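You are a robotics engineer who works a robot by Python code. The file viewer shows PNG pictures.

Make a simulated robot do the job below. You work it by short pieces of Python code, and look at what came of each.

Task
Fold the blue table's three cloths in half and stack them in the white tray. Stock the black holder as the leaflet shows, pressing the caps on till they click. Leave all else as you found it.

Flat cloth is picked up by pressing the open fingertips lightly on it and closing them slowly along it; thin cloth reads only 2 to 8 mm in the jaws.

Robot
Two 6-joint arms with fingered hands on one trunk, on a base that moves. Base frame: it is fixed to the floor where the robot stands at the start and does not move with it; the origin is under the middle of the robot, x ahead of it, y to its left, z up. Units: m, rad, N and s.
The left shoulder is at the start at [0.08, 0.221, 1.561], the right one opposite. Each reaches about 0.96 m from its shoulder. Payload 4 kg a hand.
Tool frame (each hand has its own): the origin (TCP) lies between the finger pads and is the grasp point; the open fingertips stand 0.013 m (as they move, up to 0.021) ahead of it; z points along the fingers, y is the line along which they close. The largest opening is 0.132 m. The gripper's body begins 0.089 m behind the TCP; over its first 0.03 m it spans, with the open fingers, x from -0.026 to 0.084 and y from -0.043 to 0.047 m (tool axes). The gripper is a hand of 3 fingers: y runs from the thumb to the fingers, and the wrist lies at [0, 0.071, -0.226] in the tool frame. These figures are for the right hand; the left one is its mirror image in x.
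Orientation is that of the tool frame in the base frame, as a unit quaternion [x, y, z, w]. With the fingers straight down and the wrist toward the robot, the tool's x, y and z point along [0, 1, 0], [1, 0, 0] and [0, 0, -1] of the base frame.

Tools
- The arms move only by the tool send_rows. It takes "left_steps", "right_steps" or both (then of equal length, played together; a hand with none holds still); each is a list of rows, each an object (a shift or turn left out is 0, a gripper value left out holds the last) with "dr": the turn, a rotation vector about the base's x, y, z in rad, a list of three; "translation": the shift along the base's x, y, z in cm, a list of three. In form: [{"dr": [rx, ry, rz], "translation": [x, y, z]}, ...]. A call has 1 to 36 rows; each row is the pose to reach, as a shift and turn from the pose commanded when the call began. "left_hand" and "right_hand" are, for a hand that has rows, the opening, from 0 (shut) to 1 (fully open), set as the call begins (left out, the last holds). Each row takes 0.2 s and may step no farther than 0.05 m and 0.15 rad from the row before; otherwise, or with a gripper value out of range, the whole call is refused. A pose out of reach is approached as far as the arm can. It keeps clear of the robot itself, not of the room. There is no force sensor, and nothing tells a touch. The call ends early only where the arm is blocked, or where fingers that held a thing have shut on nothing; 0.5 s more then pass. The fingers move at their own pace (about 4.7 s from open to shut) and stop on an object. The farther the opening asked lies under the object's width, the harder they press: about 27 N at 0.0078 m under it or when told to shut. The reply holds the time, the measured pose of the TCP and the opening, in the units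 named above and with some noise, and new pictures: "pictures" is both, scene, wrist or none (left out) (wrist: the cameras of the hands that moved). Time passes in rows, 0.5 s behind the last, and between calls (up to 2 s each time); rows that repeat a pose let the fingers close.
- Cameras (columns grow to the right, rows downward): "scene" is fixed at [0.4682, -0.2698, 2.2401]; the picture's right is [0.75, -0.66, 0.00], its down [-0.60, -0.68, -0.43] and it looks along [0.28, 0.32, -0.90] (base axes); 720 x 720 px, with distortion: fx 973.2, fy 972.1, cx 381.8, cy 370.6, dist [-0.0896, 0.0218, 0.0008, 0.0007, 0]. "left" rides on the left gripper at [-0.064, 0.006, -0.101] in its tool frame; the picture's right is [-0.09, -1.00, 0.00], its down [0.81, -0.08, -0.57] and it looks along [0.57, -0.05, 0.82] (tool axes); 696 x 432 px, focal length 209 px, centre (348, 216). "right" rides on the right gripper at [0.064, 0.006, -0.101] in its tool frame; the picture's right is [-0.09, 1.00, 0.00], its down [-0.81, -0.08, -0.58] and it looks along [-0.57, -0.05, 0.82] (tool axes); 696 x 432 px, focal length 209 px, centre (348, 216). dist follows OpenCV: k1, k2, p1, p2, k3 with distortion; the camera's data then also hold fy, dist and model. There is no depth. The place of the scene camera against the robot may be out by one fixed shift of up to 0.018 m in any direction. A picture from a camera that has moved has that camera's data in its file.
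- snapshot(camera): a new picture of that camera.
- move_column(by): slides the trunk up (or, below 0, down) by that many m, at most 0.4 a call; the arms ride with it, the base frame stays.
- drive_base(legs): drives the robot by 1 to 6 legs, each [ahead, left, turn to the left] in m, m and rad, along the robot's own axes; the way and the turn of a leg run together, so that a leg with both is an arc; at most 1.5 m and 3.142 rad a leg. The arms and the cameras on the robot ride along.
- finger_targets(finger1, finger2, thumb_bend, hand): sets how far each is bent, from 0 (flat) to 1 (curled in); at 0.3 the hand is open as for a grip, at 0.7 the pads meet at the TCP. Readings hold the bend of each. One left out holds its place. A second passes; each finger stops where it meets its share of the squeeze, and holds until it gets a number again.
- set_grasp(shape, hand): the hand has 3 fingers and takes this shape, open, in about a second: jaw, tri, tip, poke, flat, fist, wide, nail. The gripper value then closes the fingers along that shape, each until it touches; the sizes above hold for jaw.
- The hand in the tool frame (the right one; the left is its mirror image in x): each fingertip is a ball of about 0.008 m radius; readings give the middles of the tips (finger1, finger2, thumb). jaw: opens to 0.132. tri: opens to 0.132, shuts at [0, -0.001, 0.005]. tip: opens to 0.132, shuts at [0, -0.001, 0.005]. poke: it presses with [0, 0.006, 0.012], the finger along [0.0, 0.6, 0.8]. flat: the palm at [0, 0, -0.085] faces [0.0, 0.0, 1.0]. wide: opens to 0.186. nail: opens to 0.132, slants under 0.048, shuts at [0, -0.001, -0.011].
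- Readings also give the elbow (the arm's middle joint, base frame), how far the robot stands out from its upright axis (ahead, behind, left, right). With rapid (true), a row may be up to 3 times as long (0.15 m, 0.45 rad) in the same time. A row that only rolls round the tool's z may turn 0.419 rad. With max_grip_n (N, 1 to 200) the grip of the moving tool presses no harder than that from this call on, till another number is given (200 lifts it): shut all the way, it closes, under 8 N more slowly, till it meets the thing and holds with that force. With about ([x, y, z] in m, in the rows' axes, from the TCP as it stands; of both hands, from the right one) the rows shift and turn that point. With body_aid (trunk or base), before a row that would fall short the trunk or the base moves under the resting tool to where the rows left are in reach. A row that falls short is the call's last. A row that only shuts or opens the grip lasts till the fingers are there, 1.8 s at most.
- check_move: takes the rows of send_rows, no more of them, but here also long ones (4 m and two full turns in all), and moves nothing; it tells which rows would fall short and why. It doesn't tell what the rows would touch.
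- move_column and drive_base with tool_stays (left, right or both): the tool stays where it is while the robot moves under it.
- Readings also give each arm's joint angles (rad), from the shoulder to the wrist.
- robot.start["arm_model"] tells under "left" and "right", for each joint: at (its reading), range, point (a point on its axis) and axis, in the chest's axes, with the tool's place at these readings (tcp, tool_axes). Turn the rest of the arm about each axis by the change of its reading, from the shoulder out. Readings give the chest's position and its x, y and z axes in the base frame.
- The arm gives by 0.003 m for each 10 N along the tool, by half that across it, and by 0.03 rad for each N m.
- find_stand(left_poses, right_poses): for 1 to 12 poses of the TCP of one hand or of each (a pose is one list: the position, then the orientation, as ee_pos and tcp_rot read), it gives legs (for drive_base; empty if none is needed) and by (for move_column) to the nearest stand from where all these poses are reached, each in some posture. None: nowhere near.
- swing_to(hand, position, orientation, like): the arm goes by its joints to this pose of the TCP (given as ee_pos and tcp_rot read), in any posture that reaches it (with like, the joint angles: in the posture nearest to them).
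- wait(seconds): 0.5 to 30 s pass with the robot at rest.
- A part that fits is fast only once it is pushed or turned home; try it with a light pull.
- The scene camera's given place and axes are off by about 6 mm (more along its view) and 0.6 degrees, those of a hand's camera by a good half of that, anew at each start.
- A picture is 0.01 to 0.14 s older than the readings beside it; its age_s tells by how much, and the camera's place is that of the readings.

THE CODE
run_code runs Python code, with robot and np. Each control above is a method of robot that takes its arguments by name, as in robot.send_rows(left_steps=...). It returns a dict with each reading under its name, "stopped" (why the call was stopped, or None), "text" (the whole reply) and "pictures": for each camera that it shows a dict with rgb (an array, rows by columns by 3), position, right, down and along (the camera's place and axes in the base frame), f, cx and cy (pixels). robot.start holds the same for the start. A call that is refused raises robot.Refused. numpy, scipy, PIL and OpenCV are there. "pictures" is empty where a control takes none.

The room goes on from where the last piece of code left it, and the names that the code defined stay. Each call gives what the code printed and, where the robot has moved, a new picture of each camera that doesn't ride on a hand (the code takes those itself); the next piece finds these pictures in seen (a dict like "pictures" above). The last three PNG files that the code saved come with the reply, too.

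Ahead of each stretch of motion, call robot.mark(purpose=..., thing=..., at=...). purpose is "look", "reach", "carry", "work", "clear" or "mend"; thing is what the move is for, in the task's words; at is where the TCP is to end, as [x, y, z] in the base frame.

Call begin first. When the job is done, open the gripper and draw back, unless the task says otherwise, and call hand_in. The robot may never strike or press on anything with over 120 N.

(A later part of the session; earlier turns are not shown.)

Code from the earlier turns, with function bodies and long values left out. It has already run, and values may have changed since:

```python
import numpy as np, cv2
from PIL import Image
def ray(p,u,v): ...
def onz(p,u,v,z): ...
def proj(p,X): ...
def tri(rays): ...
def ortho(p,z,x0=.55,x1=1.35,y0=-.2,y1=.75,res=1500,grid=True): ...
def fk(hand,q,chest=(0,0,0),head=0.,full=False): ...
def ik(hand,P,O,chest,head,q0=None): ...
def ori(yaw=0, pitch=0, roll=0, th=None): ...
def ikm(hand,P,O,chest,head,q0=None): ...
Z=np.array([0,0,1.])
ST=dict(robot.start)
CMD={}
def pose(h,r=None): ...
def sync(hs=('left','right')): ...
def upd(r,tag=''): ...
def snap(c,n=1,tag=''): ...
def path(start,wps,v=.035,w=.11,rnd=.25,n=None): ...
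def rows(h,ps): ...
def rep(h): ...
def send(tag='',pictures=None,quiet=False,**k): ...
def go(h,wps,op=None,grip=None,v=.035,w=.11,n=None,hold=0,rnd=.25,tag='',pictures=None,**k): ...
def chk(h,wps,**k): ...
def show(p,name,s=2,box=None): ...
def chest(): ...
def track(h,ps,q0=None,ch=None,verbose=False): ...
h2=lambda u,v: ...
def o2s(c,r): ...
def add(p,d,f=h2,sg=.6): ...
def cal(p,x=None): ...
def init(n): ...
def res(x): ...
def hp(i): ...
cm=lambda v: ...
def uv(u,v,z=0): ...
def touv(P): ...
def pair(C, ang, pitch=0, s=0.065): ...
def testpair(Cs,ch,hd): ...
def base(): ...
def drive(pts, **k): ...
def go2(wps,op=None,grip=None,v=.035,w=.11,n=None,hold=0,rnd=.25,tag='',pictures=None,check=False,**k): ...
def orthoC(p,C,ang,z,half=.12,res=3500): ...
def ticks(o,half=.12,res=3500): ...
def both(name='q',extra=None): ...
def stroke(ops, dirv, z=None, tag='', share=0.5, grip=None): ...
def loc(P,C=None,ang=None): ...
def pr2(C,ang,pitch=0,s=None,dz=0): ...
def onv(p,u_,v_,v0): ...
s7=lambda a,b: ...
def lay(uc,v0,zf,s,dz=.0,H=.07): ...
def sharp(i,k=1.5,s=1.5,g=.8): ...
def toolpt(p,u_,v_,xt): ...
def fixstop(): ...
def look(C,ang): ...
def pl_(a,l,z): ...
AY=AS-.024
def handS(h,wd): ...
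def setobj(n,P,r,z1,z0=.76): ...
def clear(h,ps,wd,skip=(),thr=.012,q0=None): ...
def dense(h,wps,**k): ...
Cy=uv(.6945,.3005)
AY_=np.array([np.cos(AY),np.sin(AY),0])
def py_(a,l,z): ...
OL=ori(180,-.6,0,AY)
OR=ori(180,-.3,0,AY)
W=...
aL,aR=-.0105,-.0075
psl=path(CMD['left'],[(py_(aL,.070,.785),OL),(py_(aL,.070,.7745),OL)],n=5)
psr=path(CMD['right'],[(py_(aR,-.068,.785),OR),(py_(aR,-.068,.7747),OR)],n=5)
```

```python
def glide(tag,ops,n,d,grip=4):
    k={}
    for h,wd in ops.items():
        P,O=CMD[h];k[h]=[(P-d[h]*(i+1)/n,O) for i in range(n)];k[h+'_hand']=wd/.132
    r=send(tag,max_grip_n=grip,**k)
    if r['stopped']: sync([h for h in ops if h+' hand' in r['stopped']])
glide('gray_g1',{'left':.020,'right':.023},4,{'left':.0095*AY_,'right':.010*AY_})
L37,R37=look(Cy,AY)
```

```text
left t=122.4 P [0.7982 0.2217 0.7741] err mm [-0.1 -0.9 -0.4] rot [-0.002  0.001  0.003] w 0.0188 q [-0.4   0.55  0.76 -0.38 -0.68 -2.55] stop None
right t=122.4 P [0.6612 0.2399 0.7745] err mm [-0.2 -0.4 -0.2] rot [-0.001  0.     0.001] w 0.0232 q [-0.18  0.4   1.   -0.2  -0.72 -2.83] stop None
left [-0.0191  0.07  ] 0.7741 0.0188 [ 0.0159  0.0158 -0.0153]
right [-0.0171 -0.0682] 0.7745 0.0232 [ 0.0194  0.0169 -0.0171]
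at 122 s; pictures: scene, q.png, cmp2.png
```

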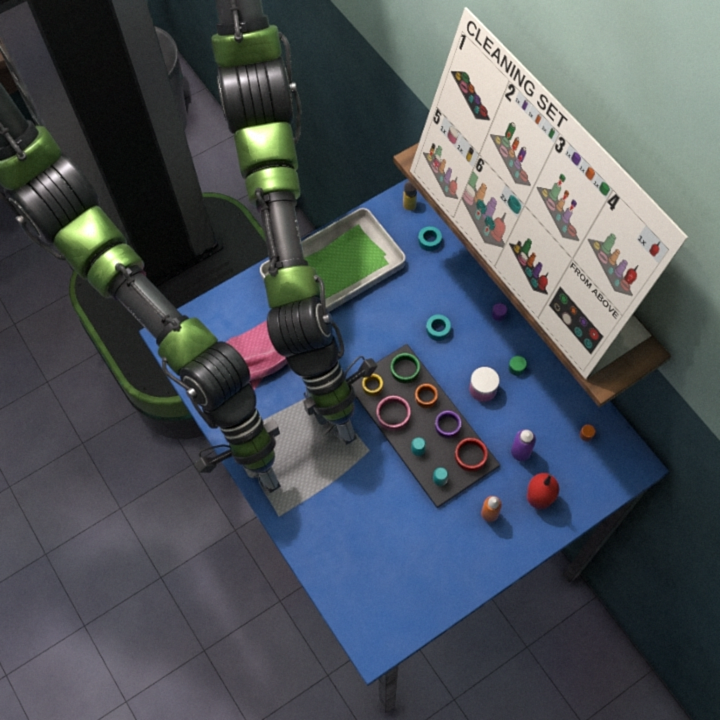

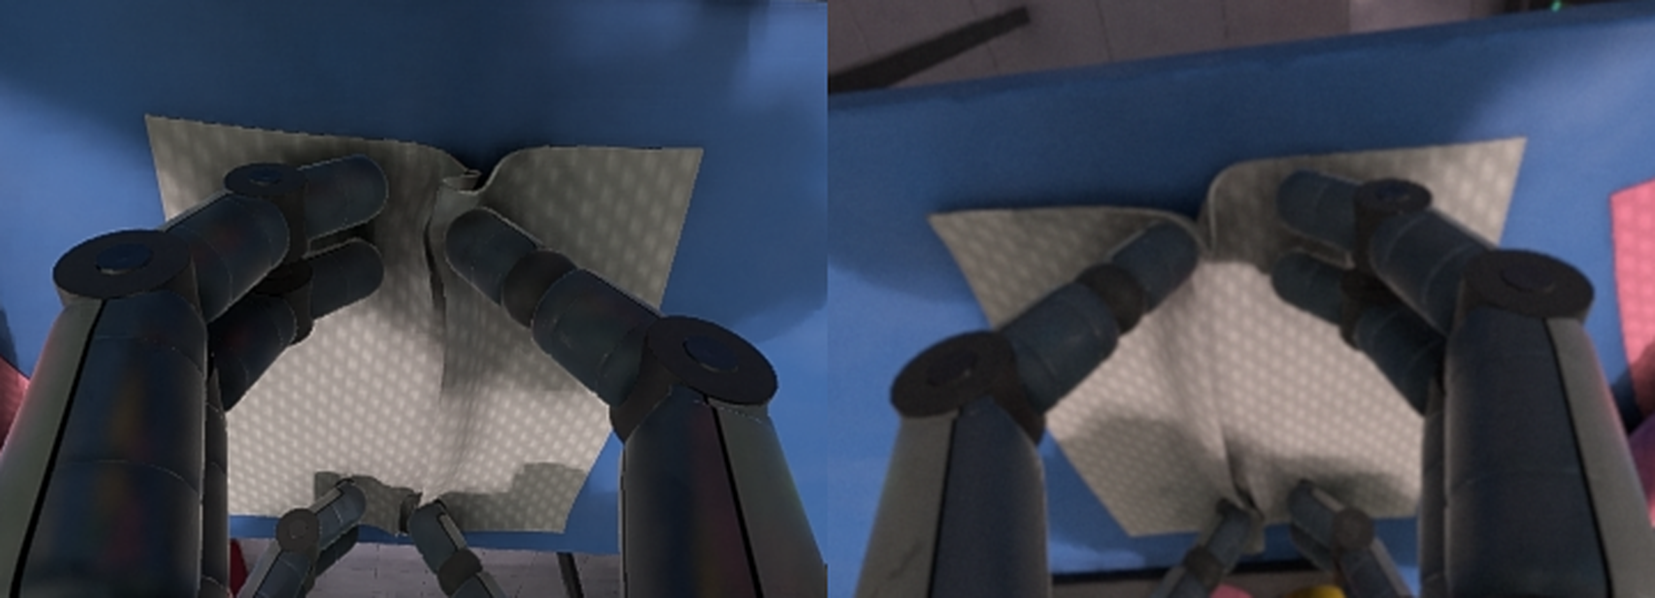

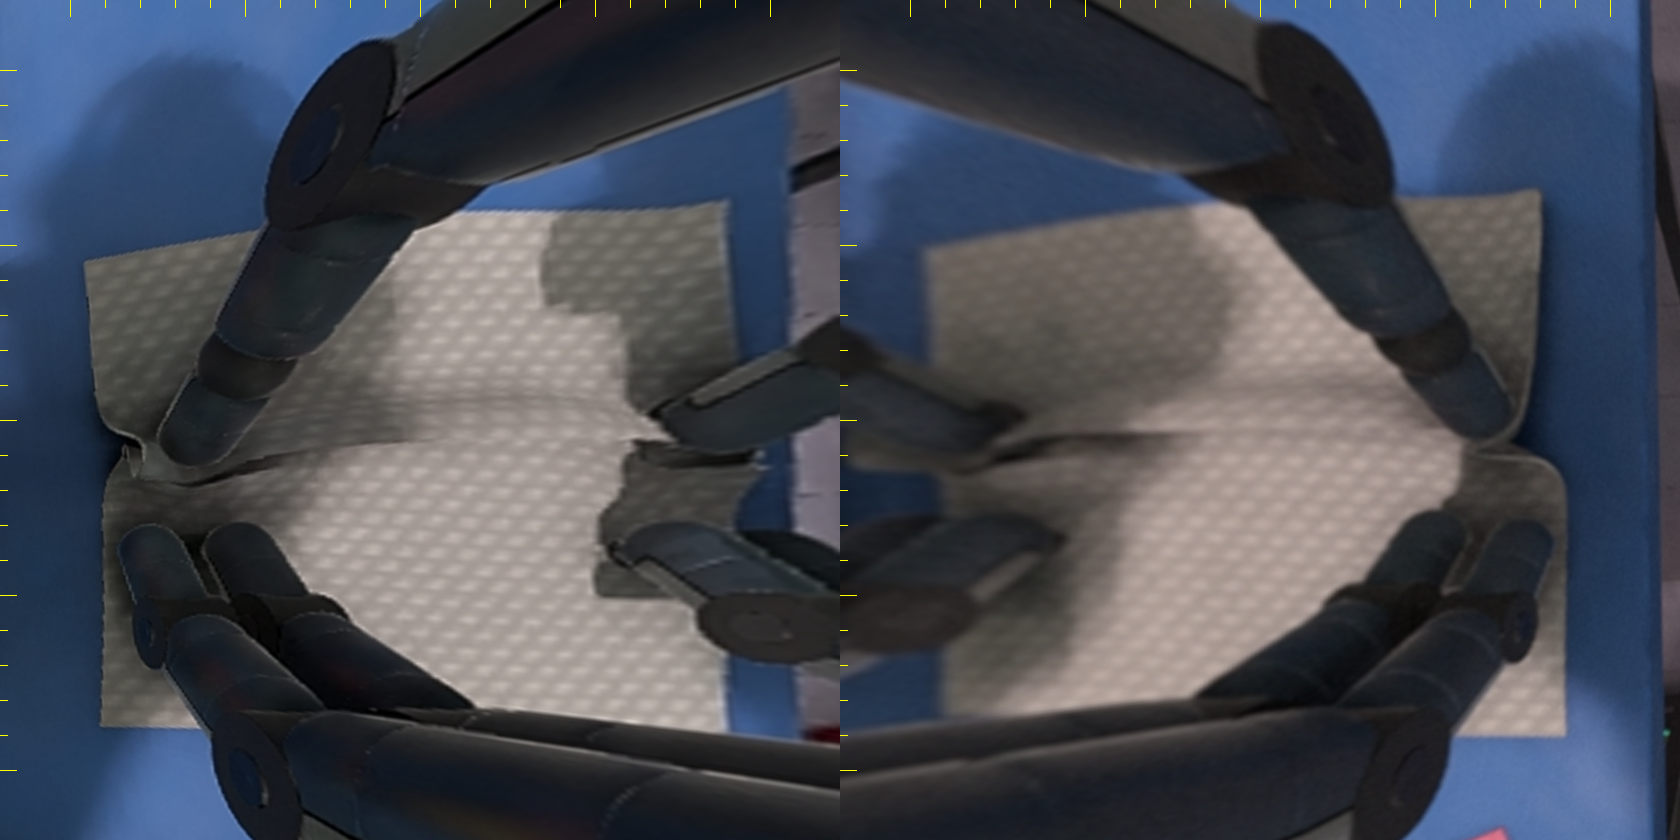

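```python
robot.mark(purpose='work',thing='grey cloth',at=[float(x) for x in CMD['left'][0]-.010*AY_])
glide('gray_g2',{'left':0,'right':0},5,{'left':.008*AY_,'right':.010*AY_})
fixstop()
a,b=look(Cy,AY)
```

```text
left t=124.2 P [0.7982 0.2294 0.7742] err mm [-1.3 -1.1 -0.3] rot [-0.002  0.001  0.003] w 0.0056 q [-0.4   0.51  0.81 -0.38 -0.7  -2.55] stop None
right t=124.2 P [0.6626 0.2495 0.7744] err mm [-0.3 -0.7 -0.3] rot [0.001 0.    0.001] w 0.0144 q [-0.19  0.36  1.05 -0.2  -0.74 -2.83] stop None
left [-0.0268  0.0689] 0.7742 0.0056 [ 0.0097  0.0097 -0.008 ]
right [-0.0268 -0.0682] 0.7744 0.0144 [ 0.0126  0.0118 -0.0126]
at 124 s; pictures: scene, q.png, cmp2.png
```

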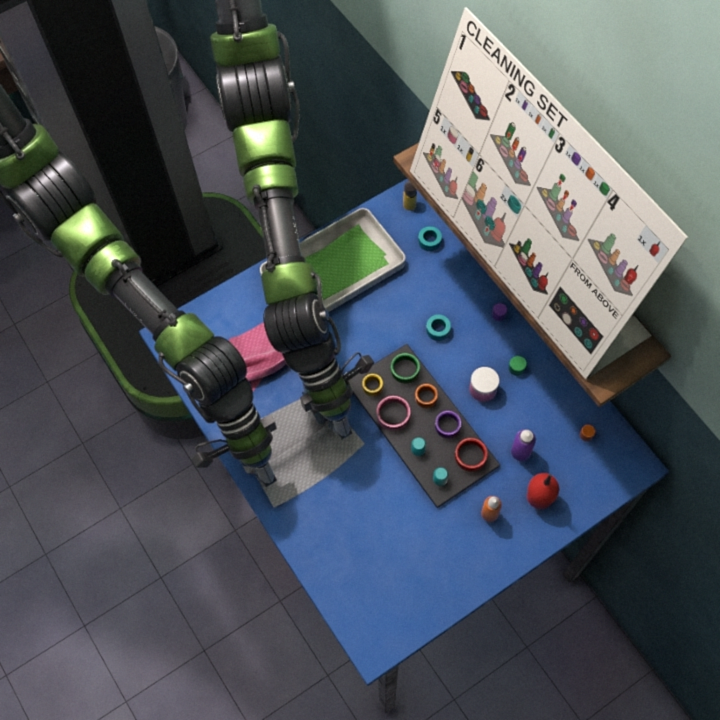

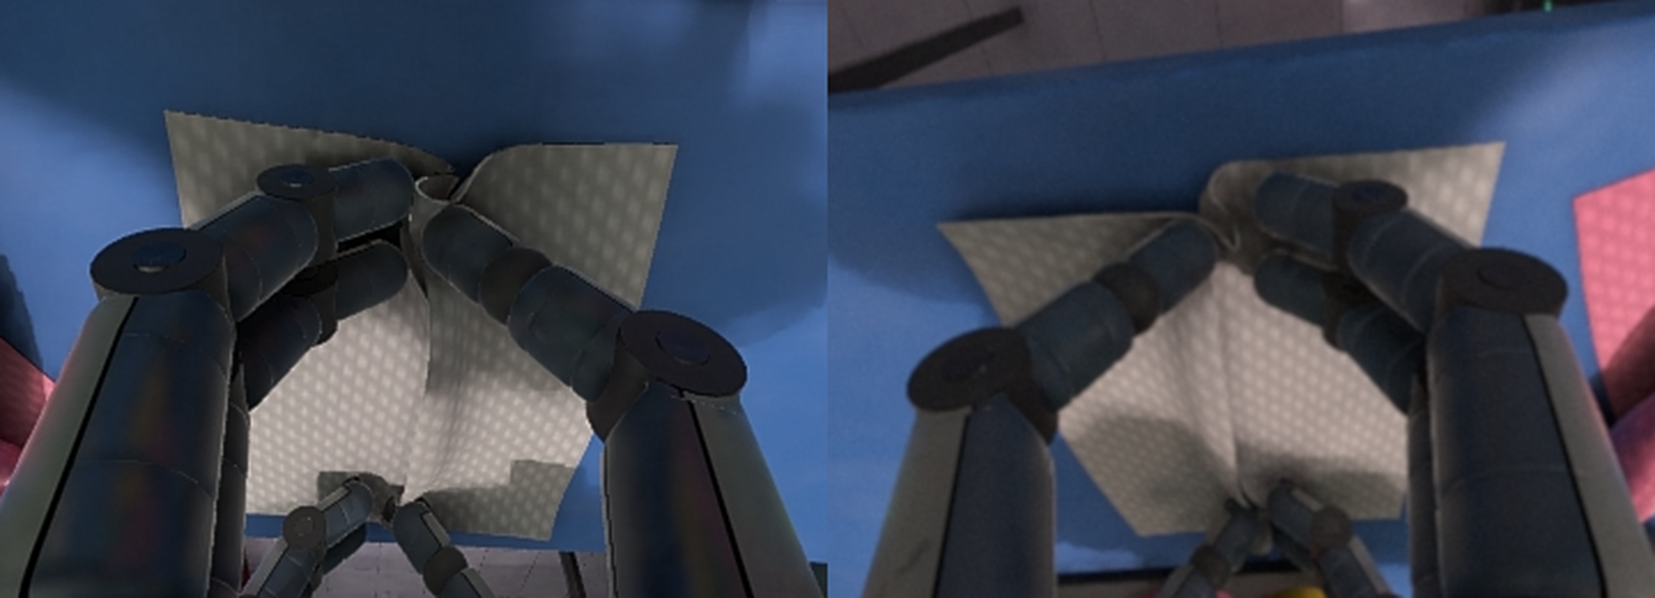

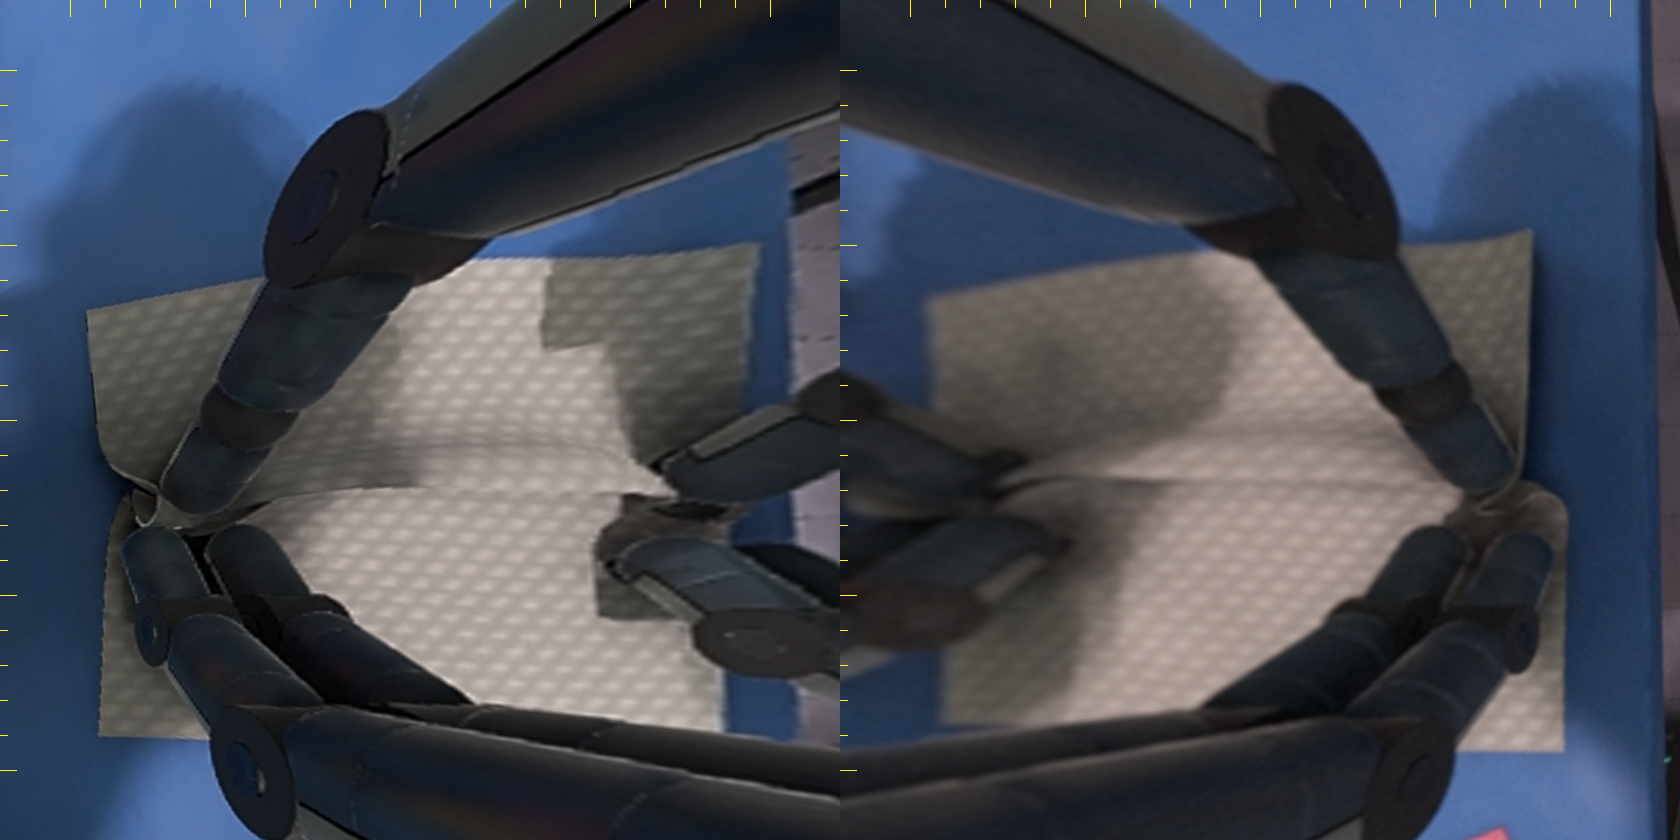

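```python
a=snap('left',4);b=snap('right',8)
A=Image.fromarray(sharp(a['rgb'],1,1.2,.65)).crop((310,150,410,230)).resize((800,640),Image.BICUBIC)
B=Image.fromarray(sharp(b['rgb'],2,1.5,.65)).crop((300,150,400,230)).resize((800,640),Image.BICUBIC)
Image.fromarray(np.hstack([np.array(A),np.array(B)])).save('z.png')
r=robot.snapshot(camera='left');print({k:r[k] for k in r if 'width' in k or 'tips' in k})
```

```text
{}
at 124 s; pictures: z.png
```

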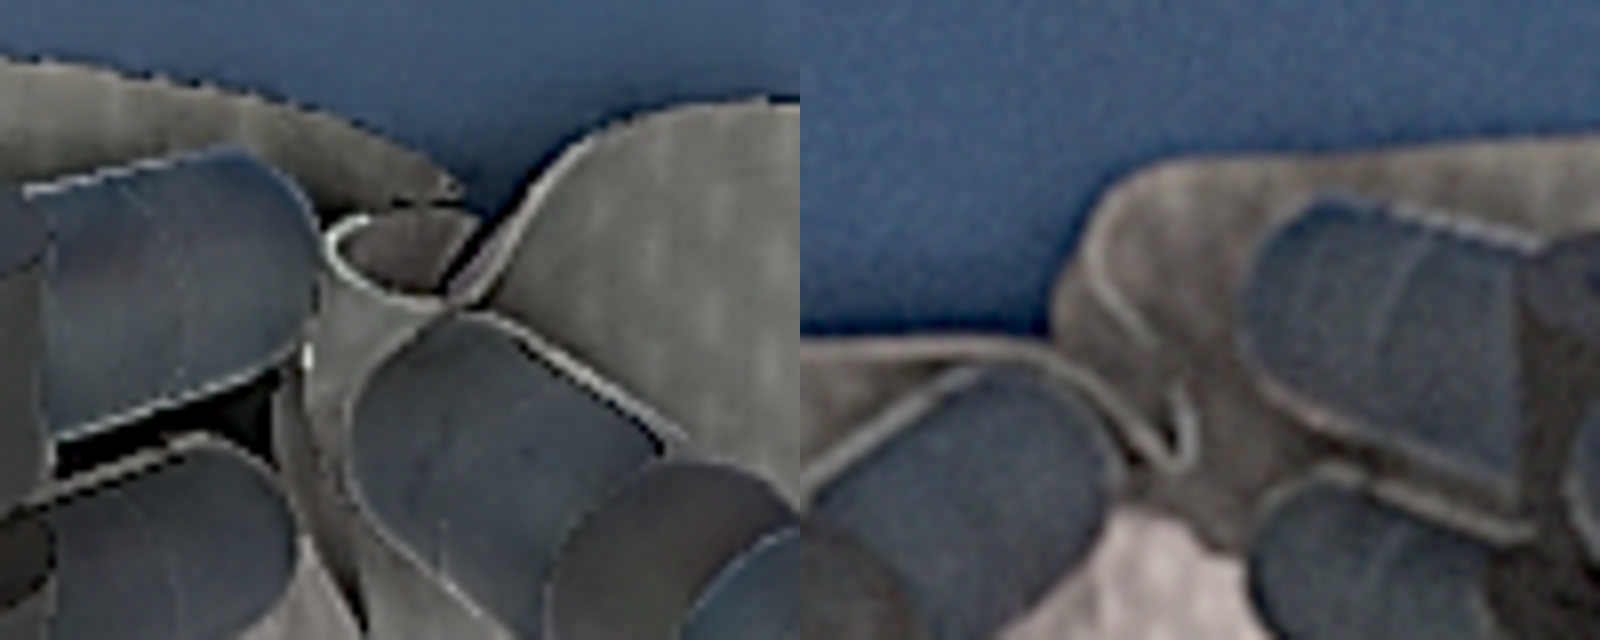

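```python
glide('gray_g3',{'left':0,'right':0},4,{'left':.0005*AY_,'right':.002*AY_},grip=200)
fixstop()
a,b=look(Cy,AY)
```

```text
left t=126.1 P [0.799  0.2298 0.7741] err mm [-0.5 -1.2 -0.4] rot [-0.002  0.001  0.003] w 0.0044 q [-0.4   0.51  0.82 -0.37 -0.7  -2.55] stop stopped in row 4 (right hand): the held thing left the tool; the commanded pose is now the measured one
right t=126.1 P [0.6623 0.2505 0.7756] err mm [-0.9 -1.7  0.9] rot [-0.001  0.     0.001] w 0.0 q [-0.19  0.36  1.06 -0.2  -0.74 -2.83] stop stopped in row 4 (right hand): the held thing left the tool; the commanded pose is now the measured one
  !! stopped in row 4 (right hand): the held thing left the tool; the commanded pose is now the measured one ["left joints allow a turn about the tool's z of: [0.175, -0.698]", "right joints allow a turn about the tool's z of: [0.873, 0.0]"]
left [-0.0273  0.0696] 0.7741 0.0044 [ 0.0055  0.0064 -0.0049]
right [-0.0277 -0.0686] 0.7756 0.0 [ 0.0006 -0.0002 -0.0001]
at 126 s; pictures: scene, q.png, cmp2.png
```

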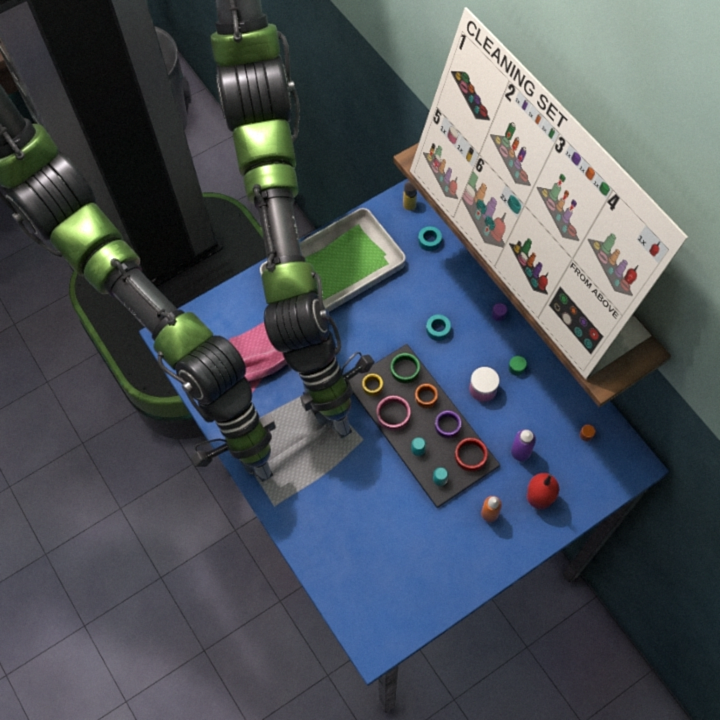

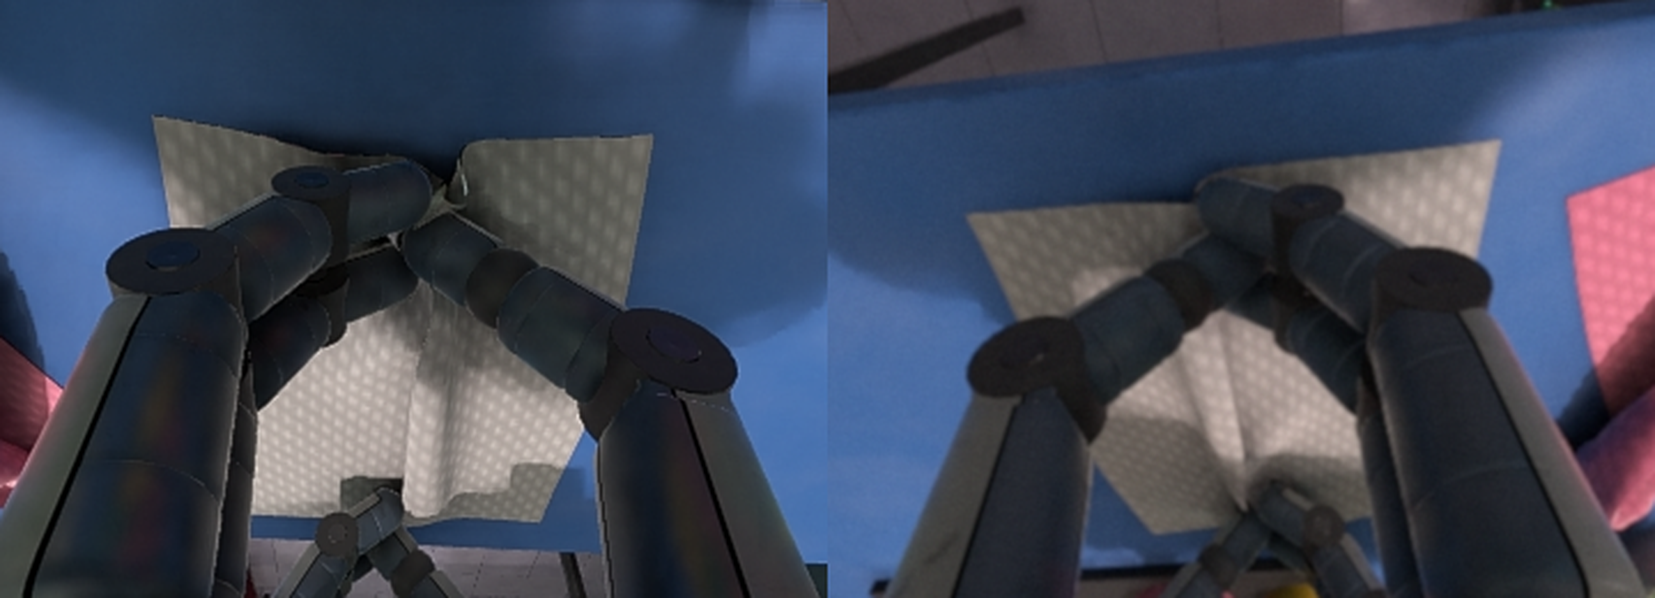

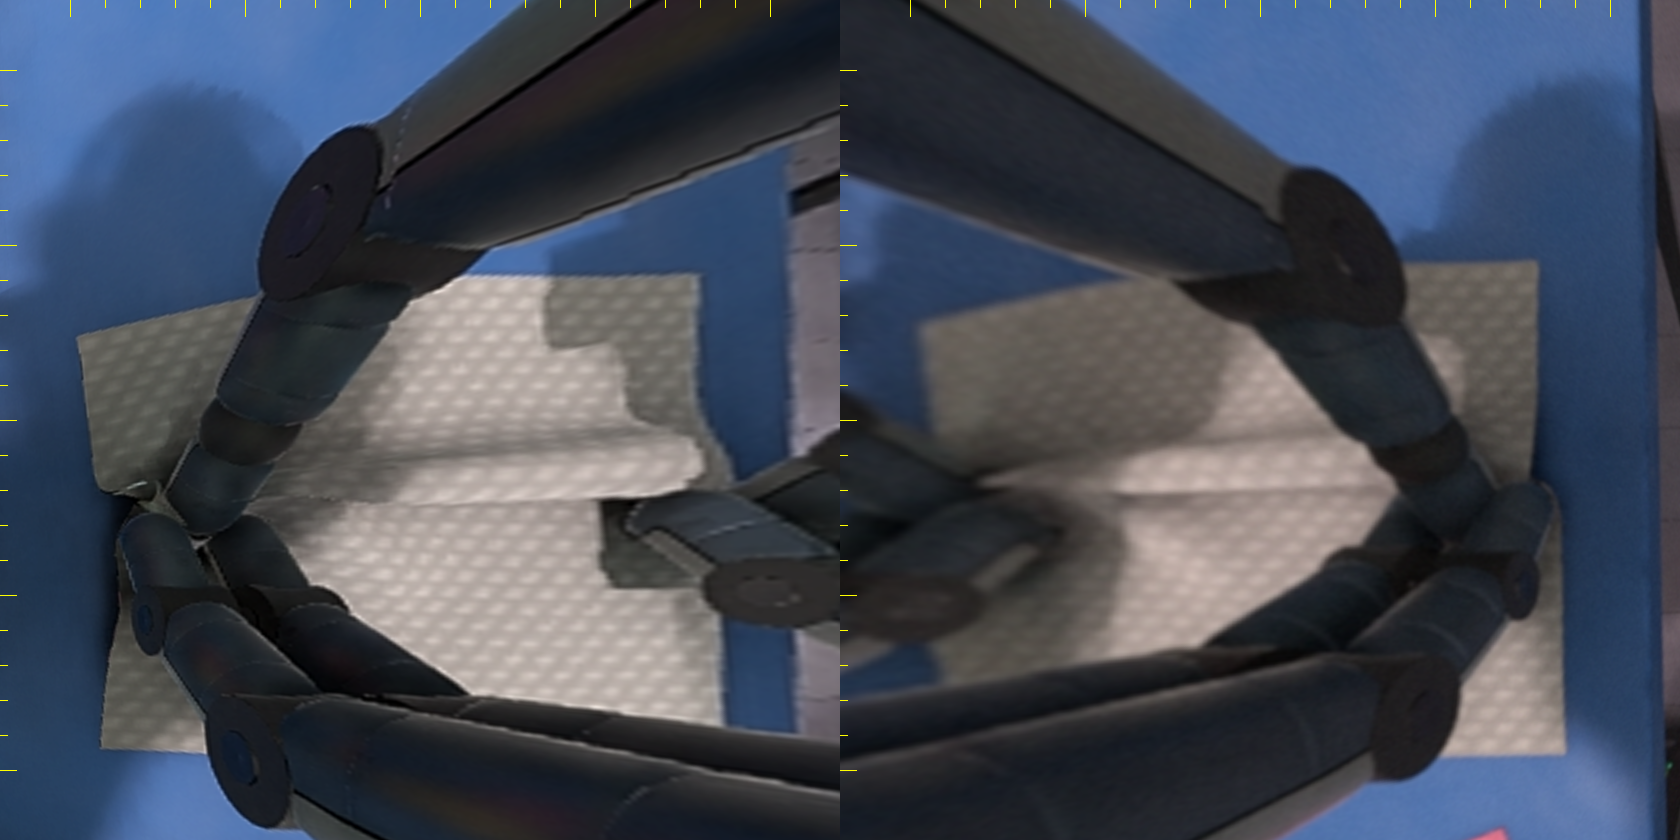

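```python
sync(['right'])
Pl=CMD['left'][0].copy();Pl[2]=.803
Pr=py_(-.022,-.066,.800)
robot.mark(purpose='mend',thing='grey cloth',at=[float(x) for x in Pr])
pl=path(CMD['left'],[(Pl,OL)],n=5);prr=path(CMD['right'],[(np.r_[CMD['right'][0][:2],.79],OR),(Pr,OR)],n=5)
send('gray_raise',left=pl,right=prr,right_hand=.045/.132)
fixstop()
a,b=look(Cy,AY)
```

```text
left t=127.7 P [0.799  0.2299 0.8025] err mm [-0.5 -1.1 -0.5] rot [-0.002  0.001  0.003] w 0.0044 q [-0.4   0.47  0.96 -0.33 -0.8  -2.61] stop None
right t=127.7 P [0.6642 0.2449 0.8007] err mm [0.1 0.4 0.7] rot [-0.001  0.     0.001] w 0.0444 q [-0.19  0.36  1.13 -0.19 -0.81 -2.84] stop None
left [-0.0274  0.0696] 0.8025 0.0044 [ 0.0055  0.0064 -0.0049]
right [-0.0225 -0.0659] 0.8007 0.0444 [ 0.0296  0.03   -0.032 ]
at 128 s; pictures: scene, q.png, cmp2.png
```

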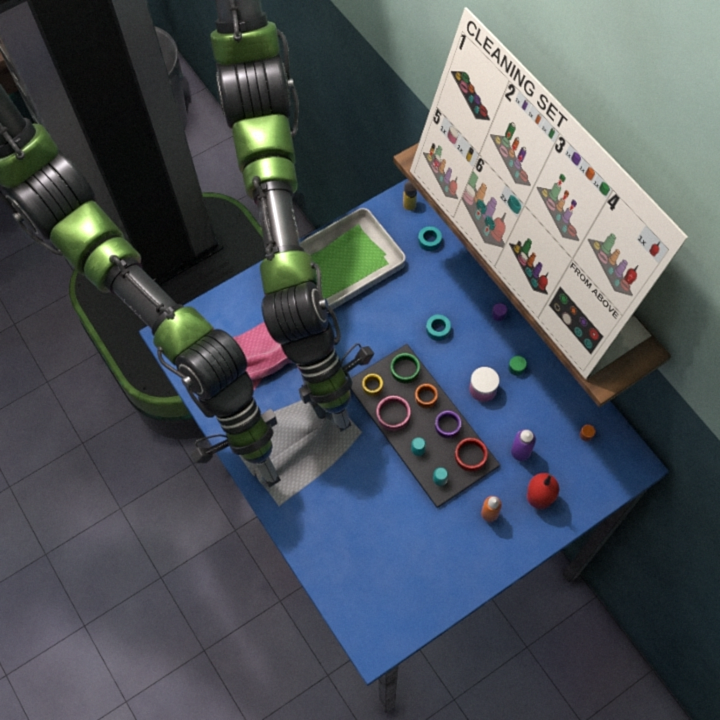

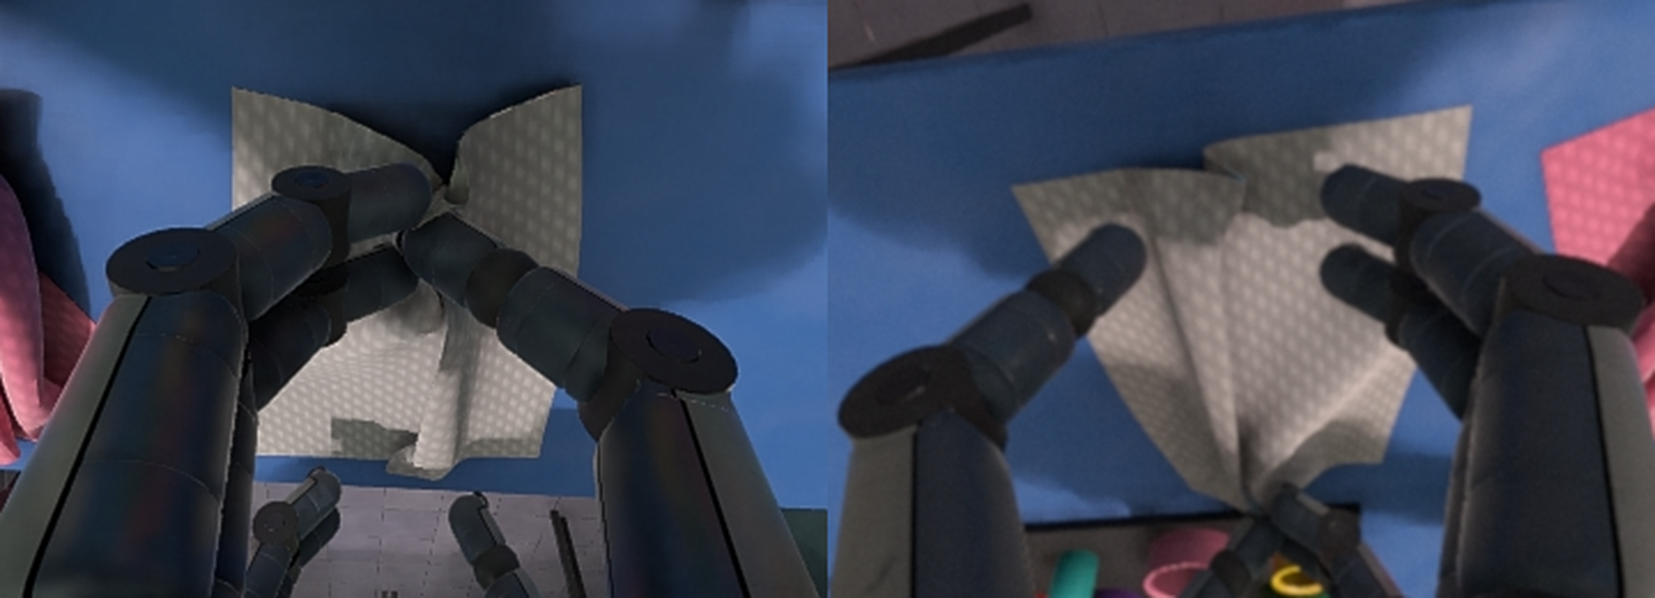

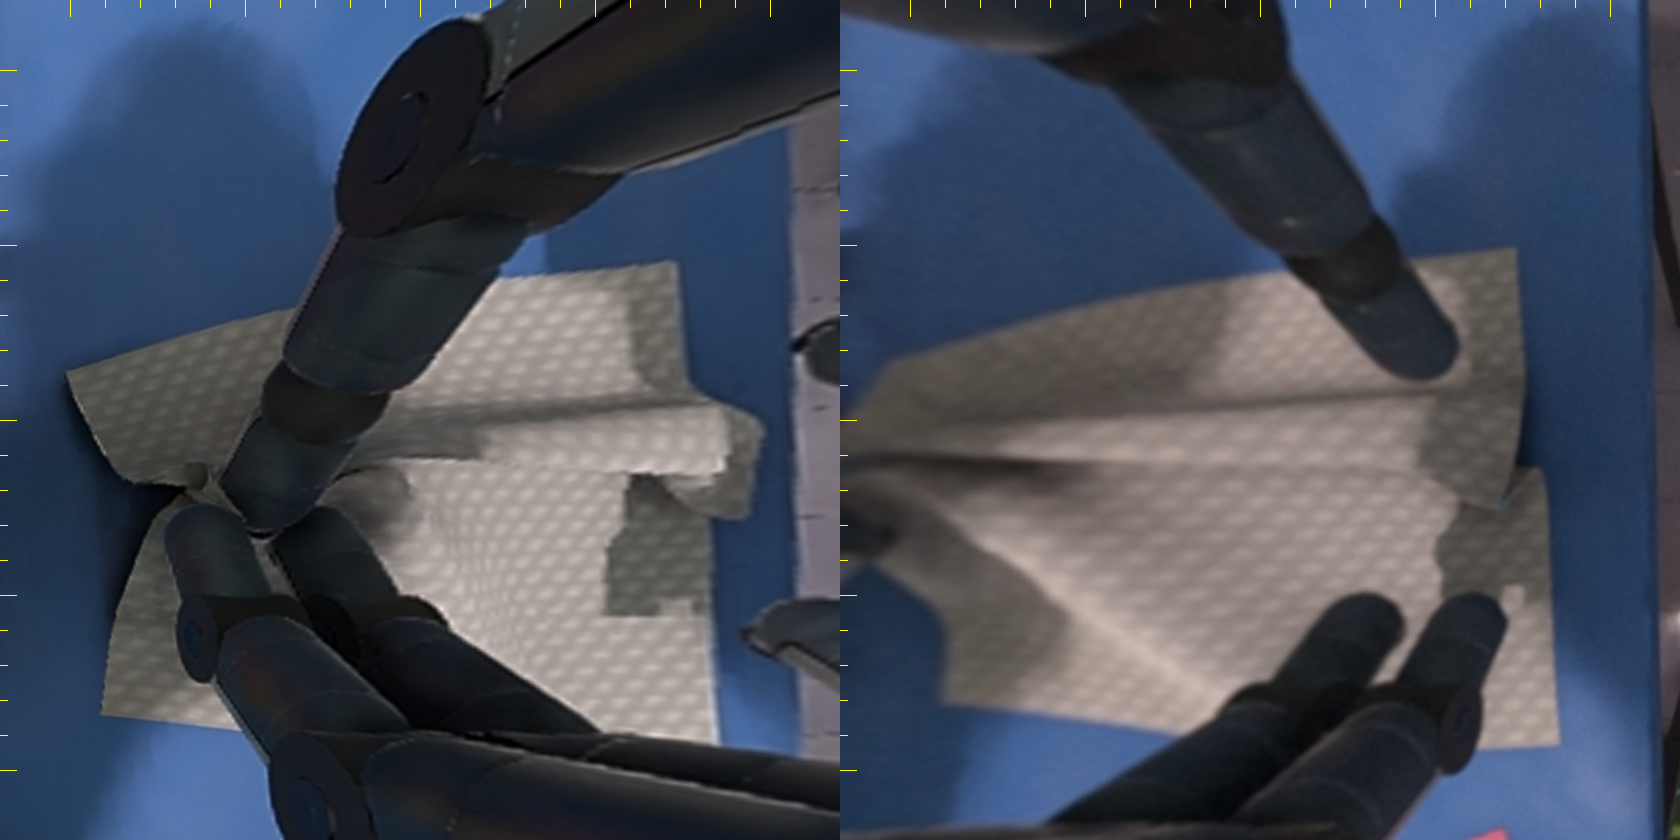

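```python
OR2=ori(180,1.5,0,AY)
P=py_(-.013,-.058,.7748)
robot.mark(purpose='reach',thing='grey cloth',at=[float(x) for x in P])
go('right',[(py_(-.013,-.058,.790),OR2),(P,OR2)],op=.038/.132,v=.008,tag='gray_r2')
fixstop()
a,b=look(Cy,AY);print(ST['right_fingertips'])
```

```text
right t=129.2 P [0.6712 0.234  0.7759] err mm [ 0.5 -0.4  1.1] rot [0.    0.    0.001] w 0.0396 q [-0.2   0.4   1.   -0.24 -0.69 -2.78] stop None
left [-0.0274  0.0697] 0.8024 0.0044 [ 0.0055  0.0064 -0.0049]
right [-0.0127 -0.0574] 0.7759 0.0396 [ 0.0274  0.0272 -0.0281]
[[0.012, 0.0274, 0.0052], [-0.0118, 0.0272, 0.0052], [-0.0003, -0.0281, 0.004]]
at 129 s; pictures: scene, q.png, cmp2.png
```

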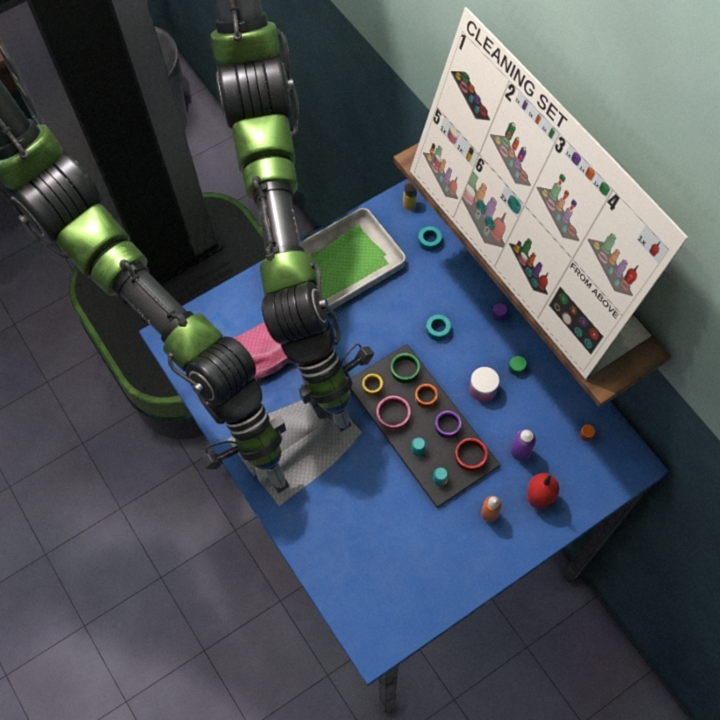

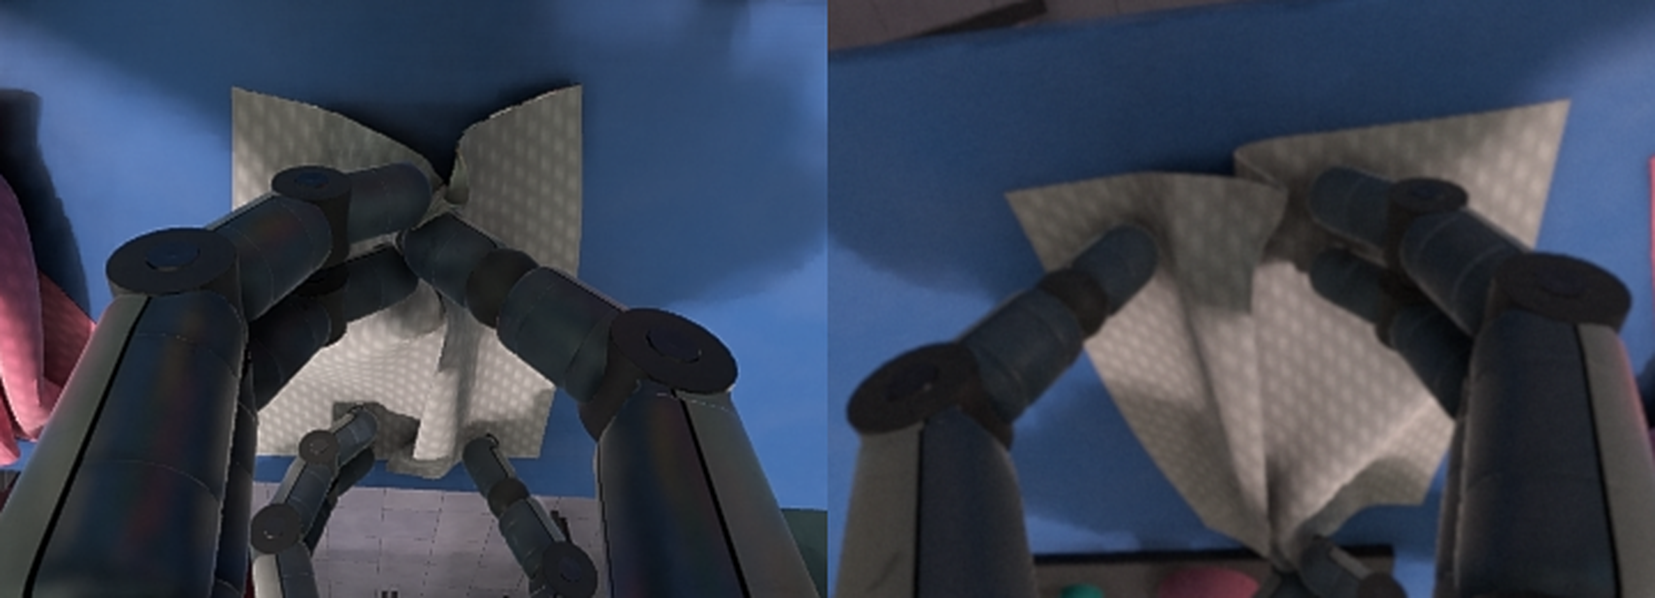

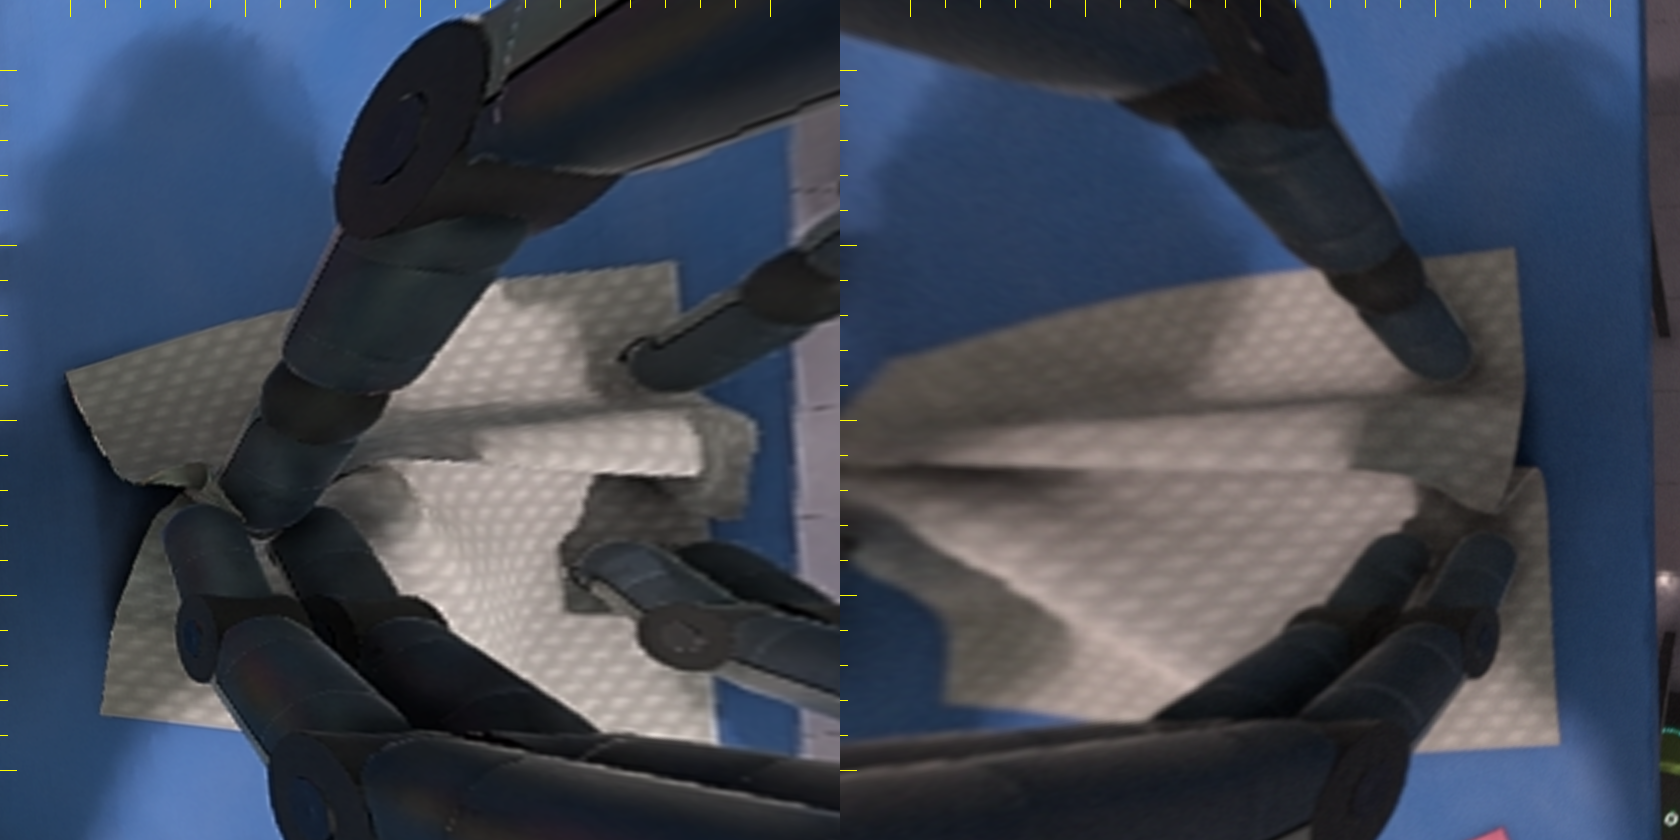

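```python
robot.mark(purpose='work',thing='grey cloth',at=[float(x) for x in CMD['right'][0]])
glide('gray_r3',{'right':.016},5,{'right':0*AY_})
fixstop()
a,b=look(Cy,AY);print(ST['right_fingertips'])
```

```text
right t=131.0 P [0.671  0.2345 0.7757] err mm [0.3 0.1 0.9] rot [0.    0.    0.001] w 0.0188 q [-0.2   0.39  1.   -0.24 -0.69 -2.78] stop None
left [-0.0274  0.0697] 0.8024 0.0044 [ 0.0055  0.0064 -0.0049]
right [-0.0132 -0.0577] 0.7757 0.0188 [ 0.0146  0.0148 -0.015 ]
[[0.0126, 0.0146, 0.0046], [-0.0124, 0.0148, 0.0041], [0.0002, -0.015, 0.0027]]
at 131 s; pictures: scene, q.png, cmp2.png
```

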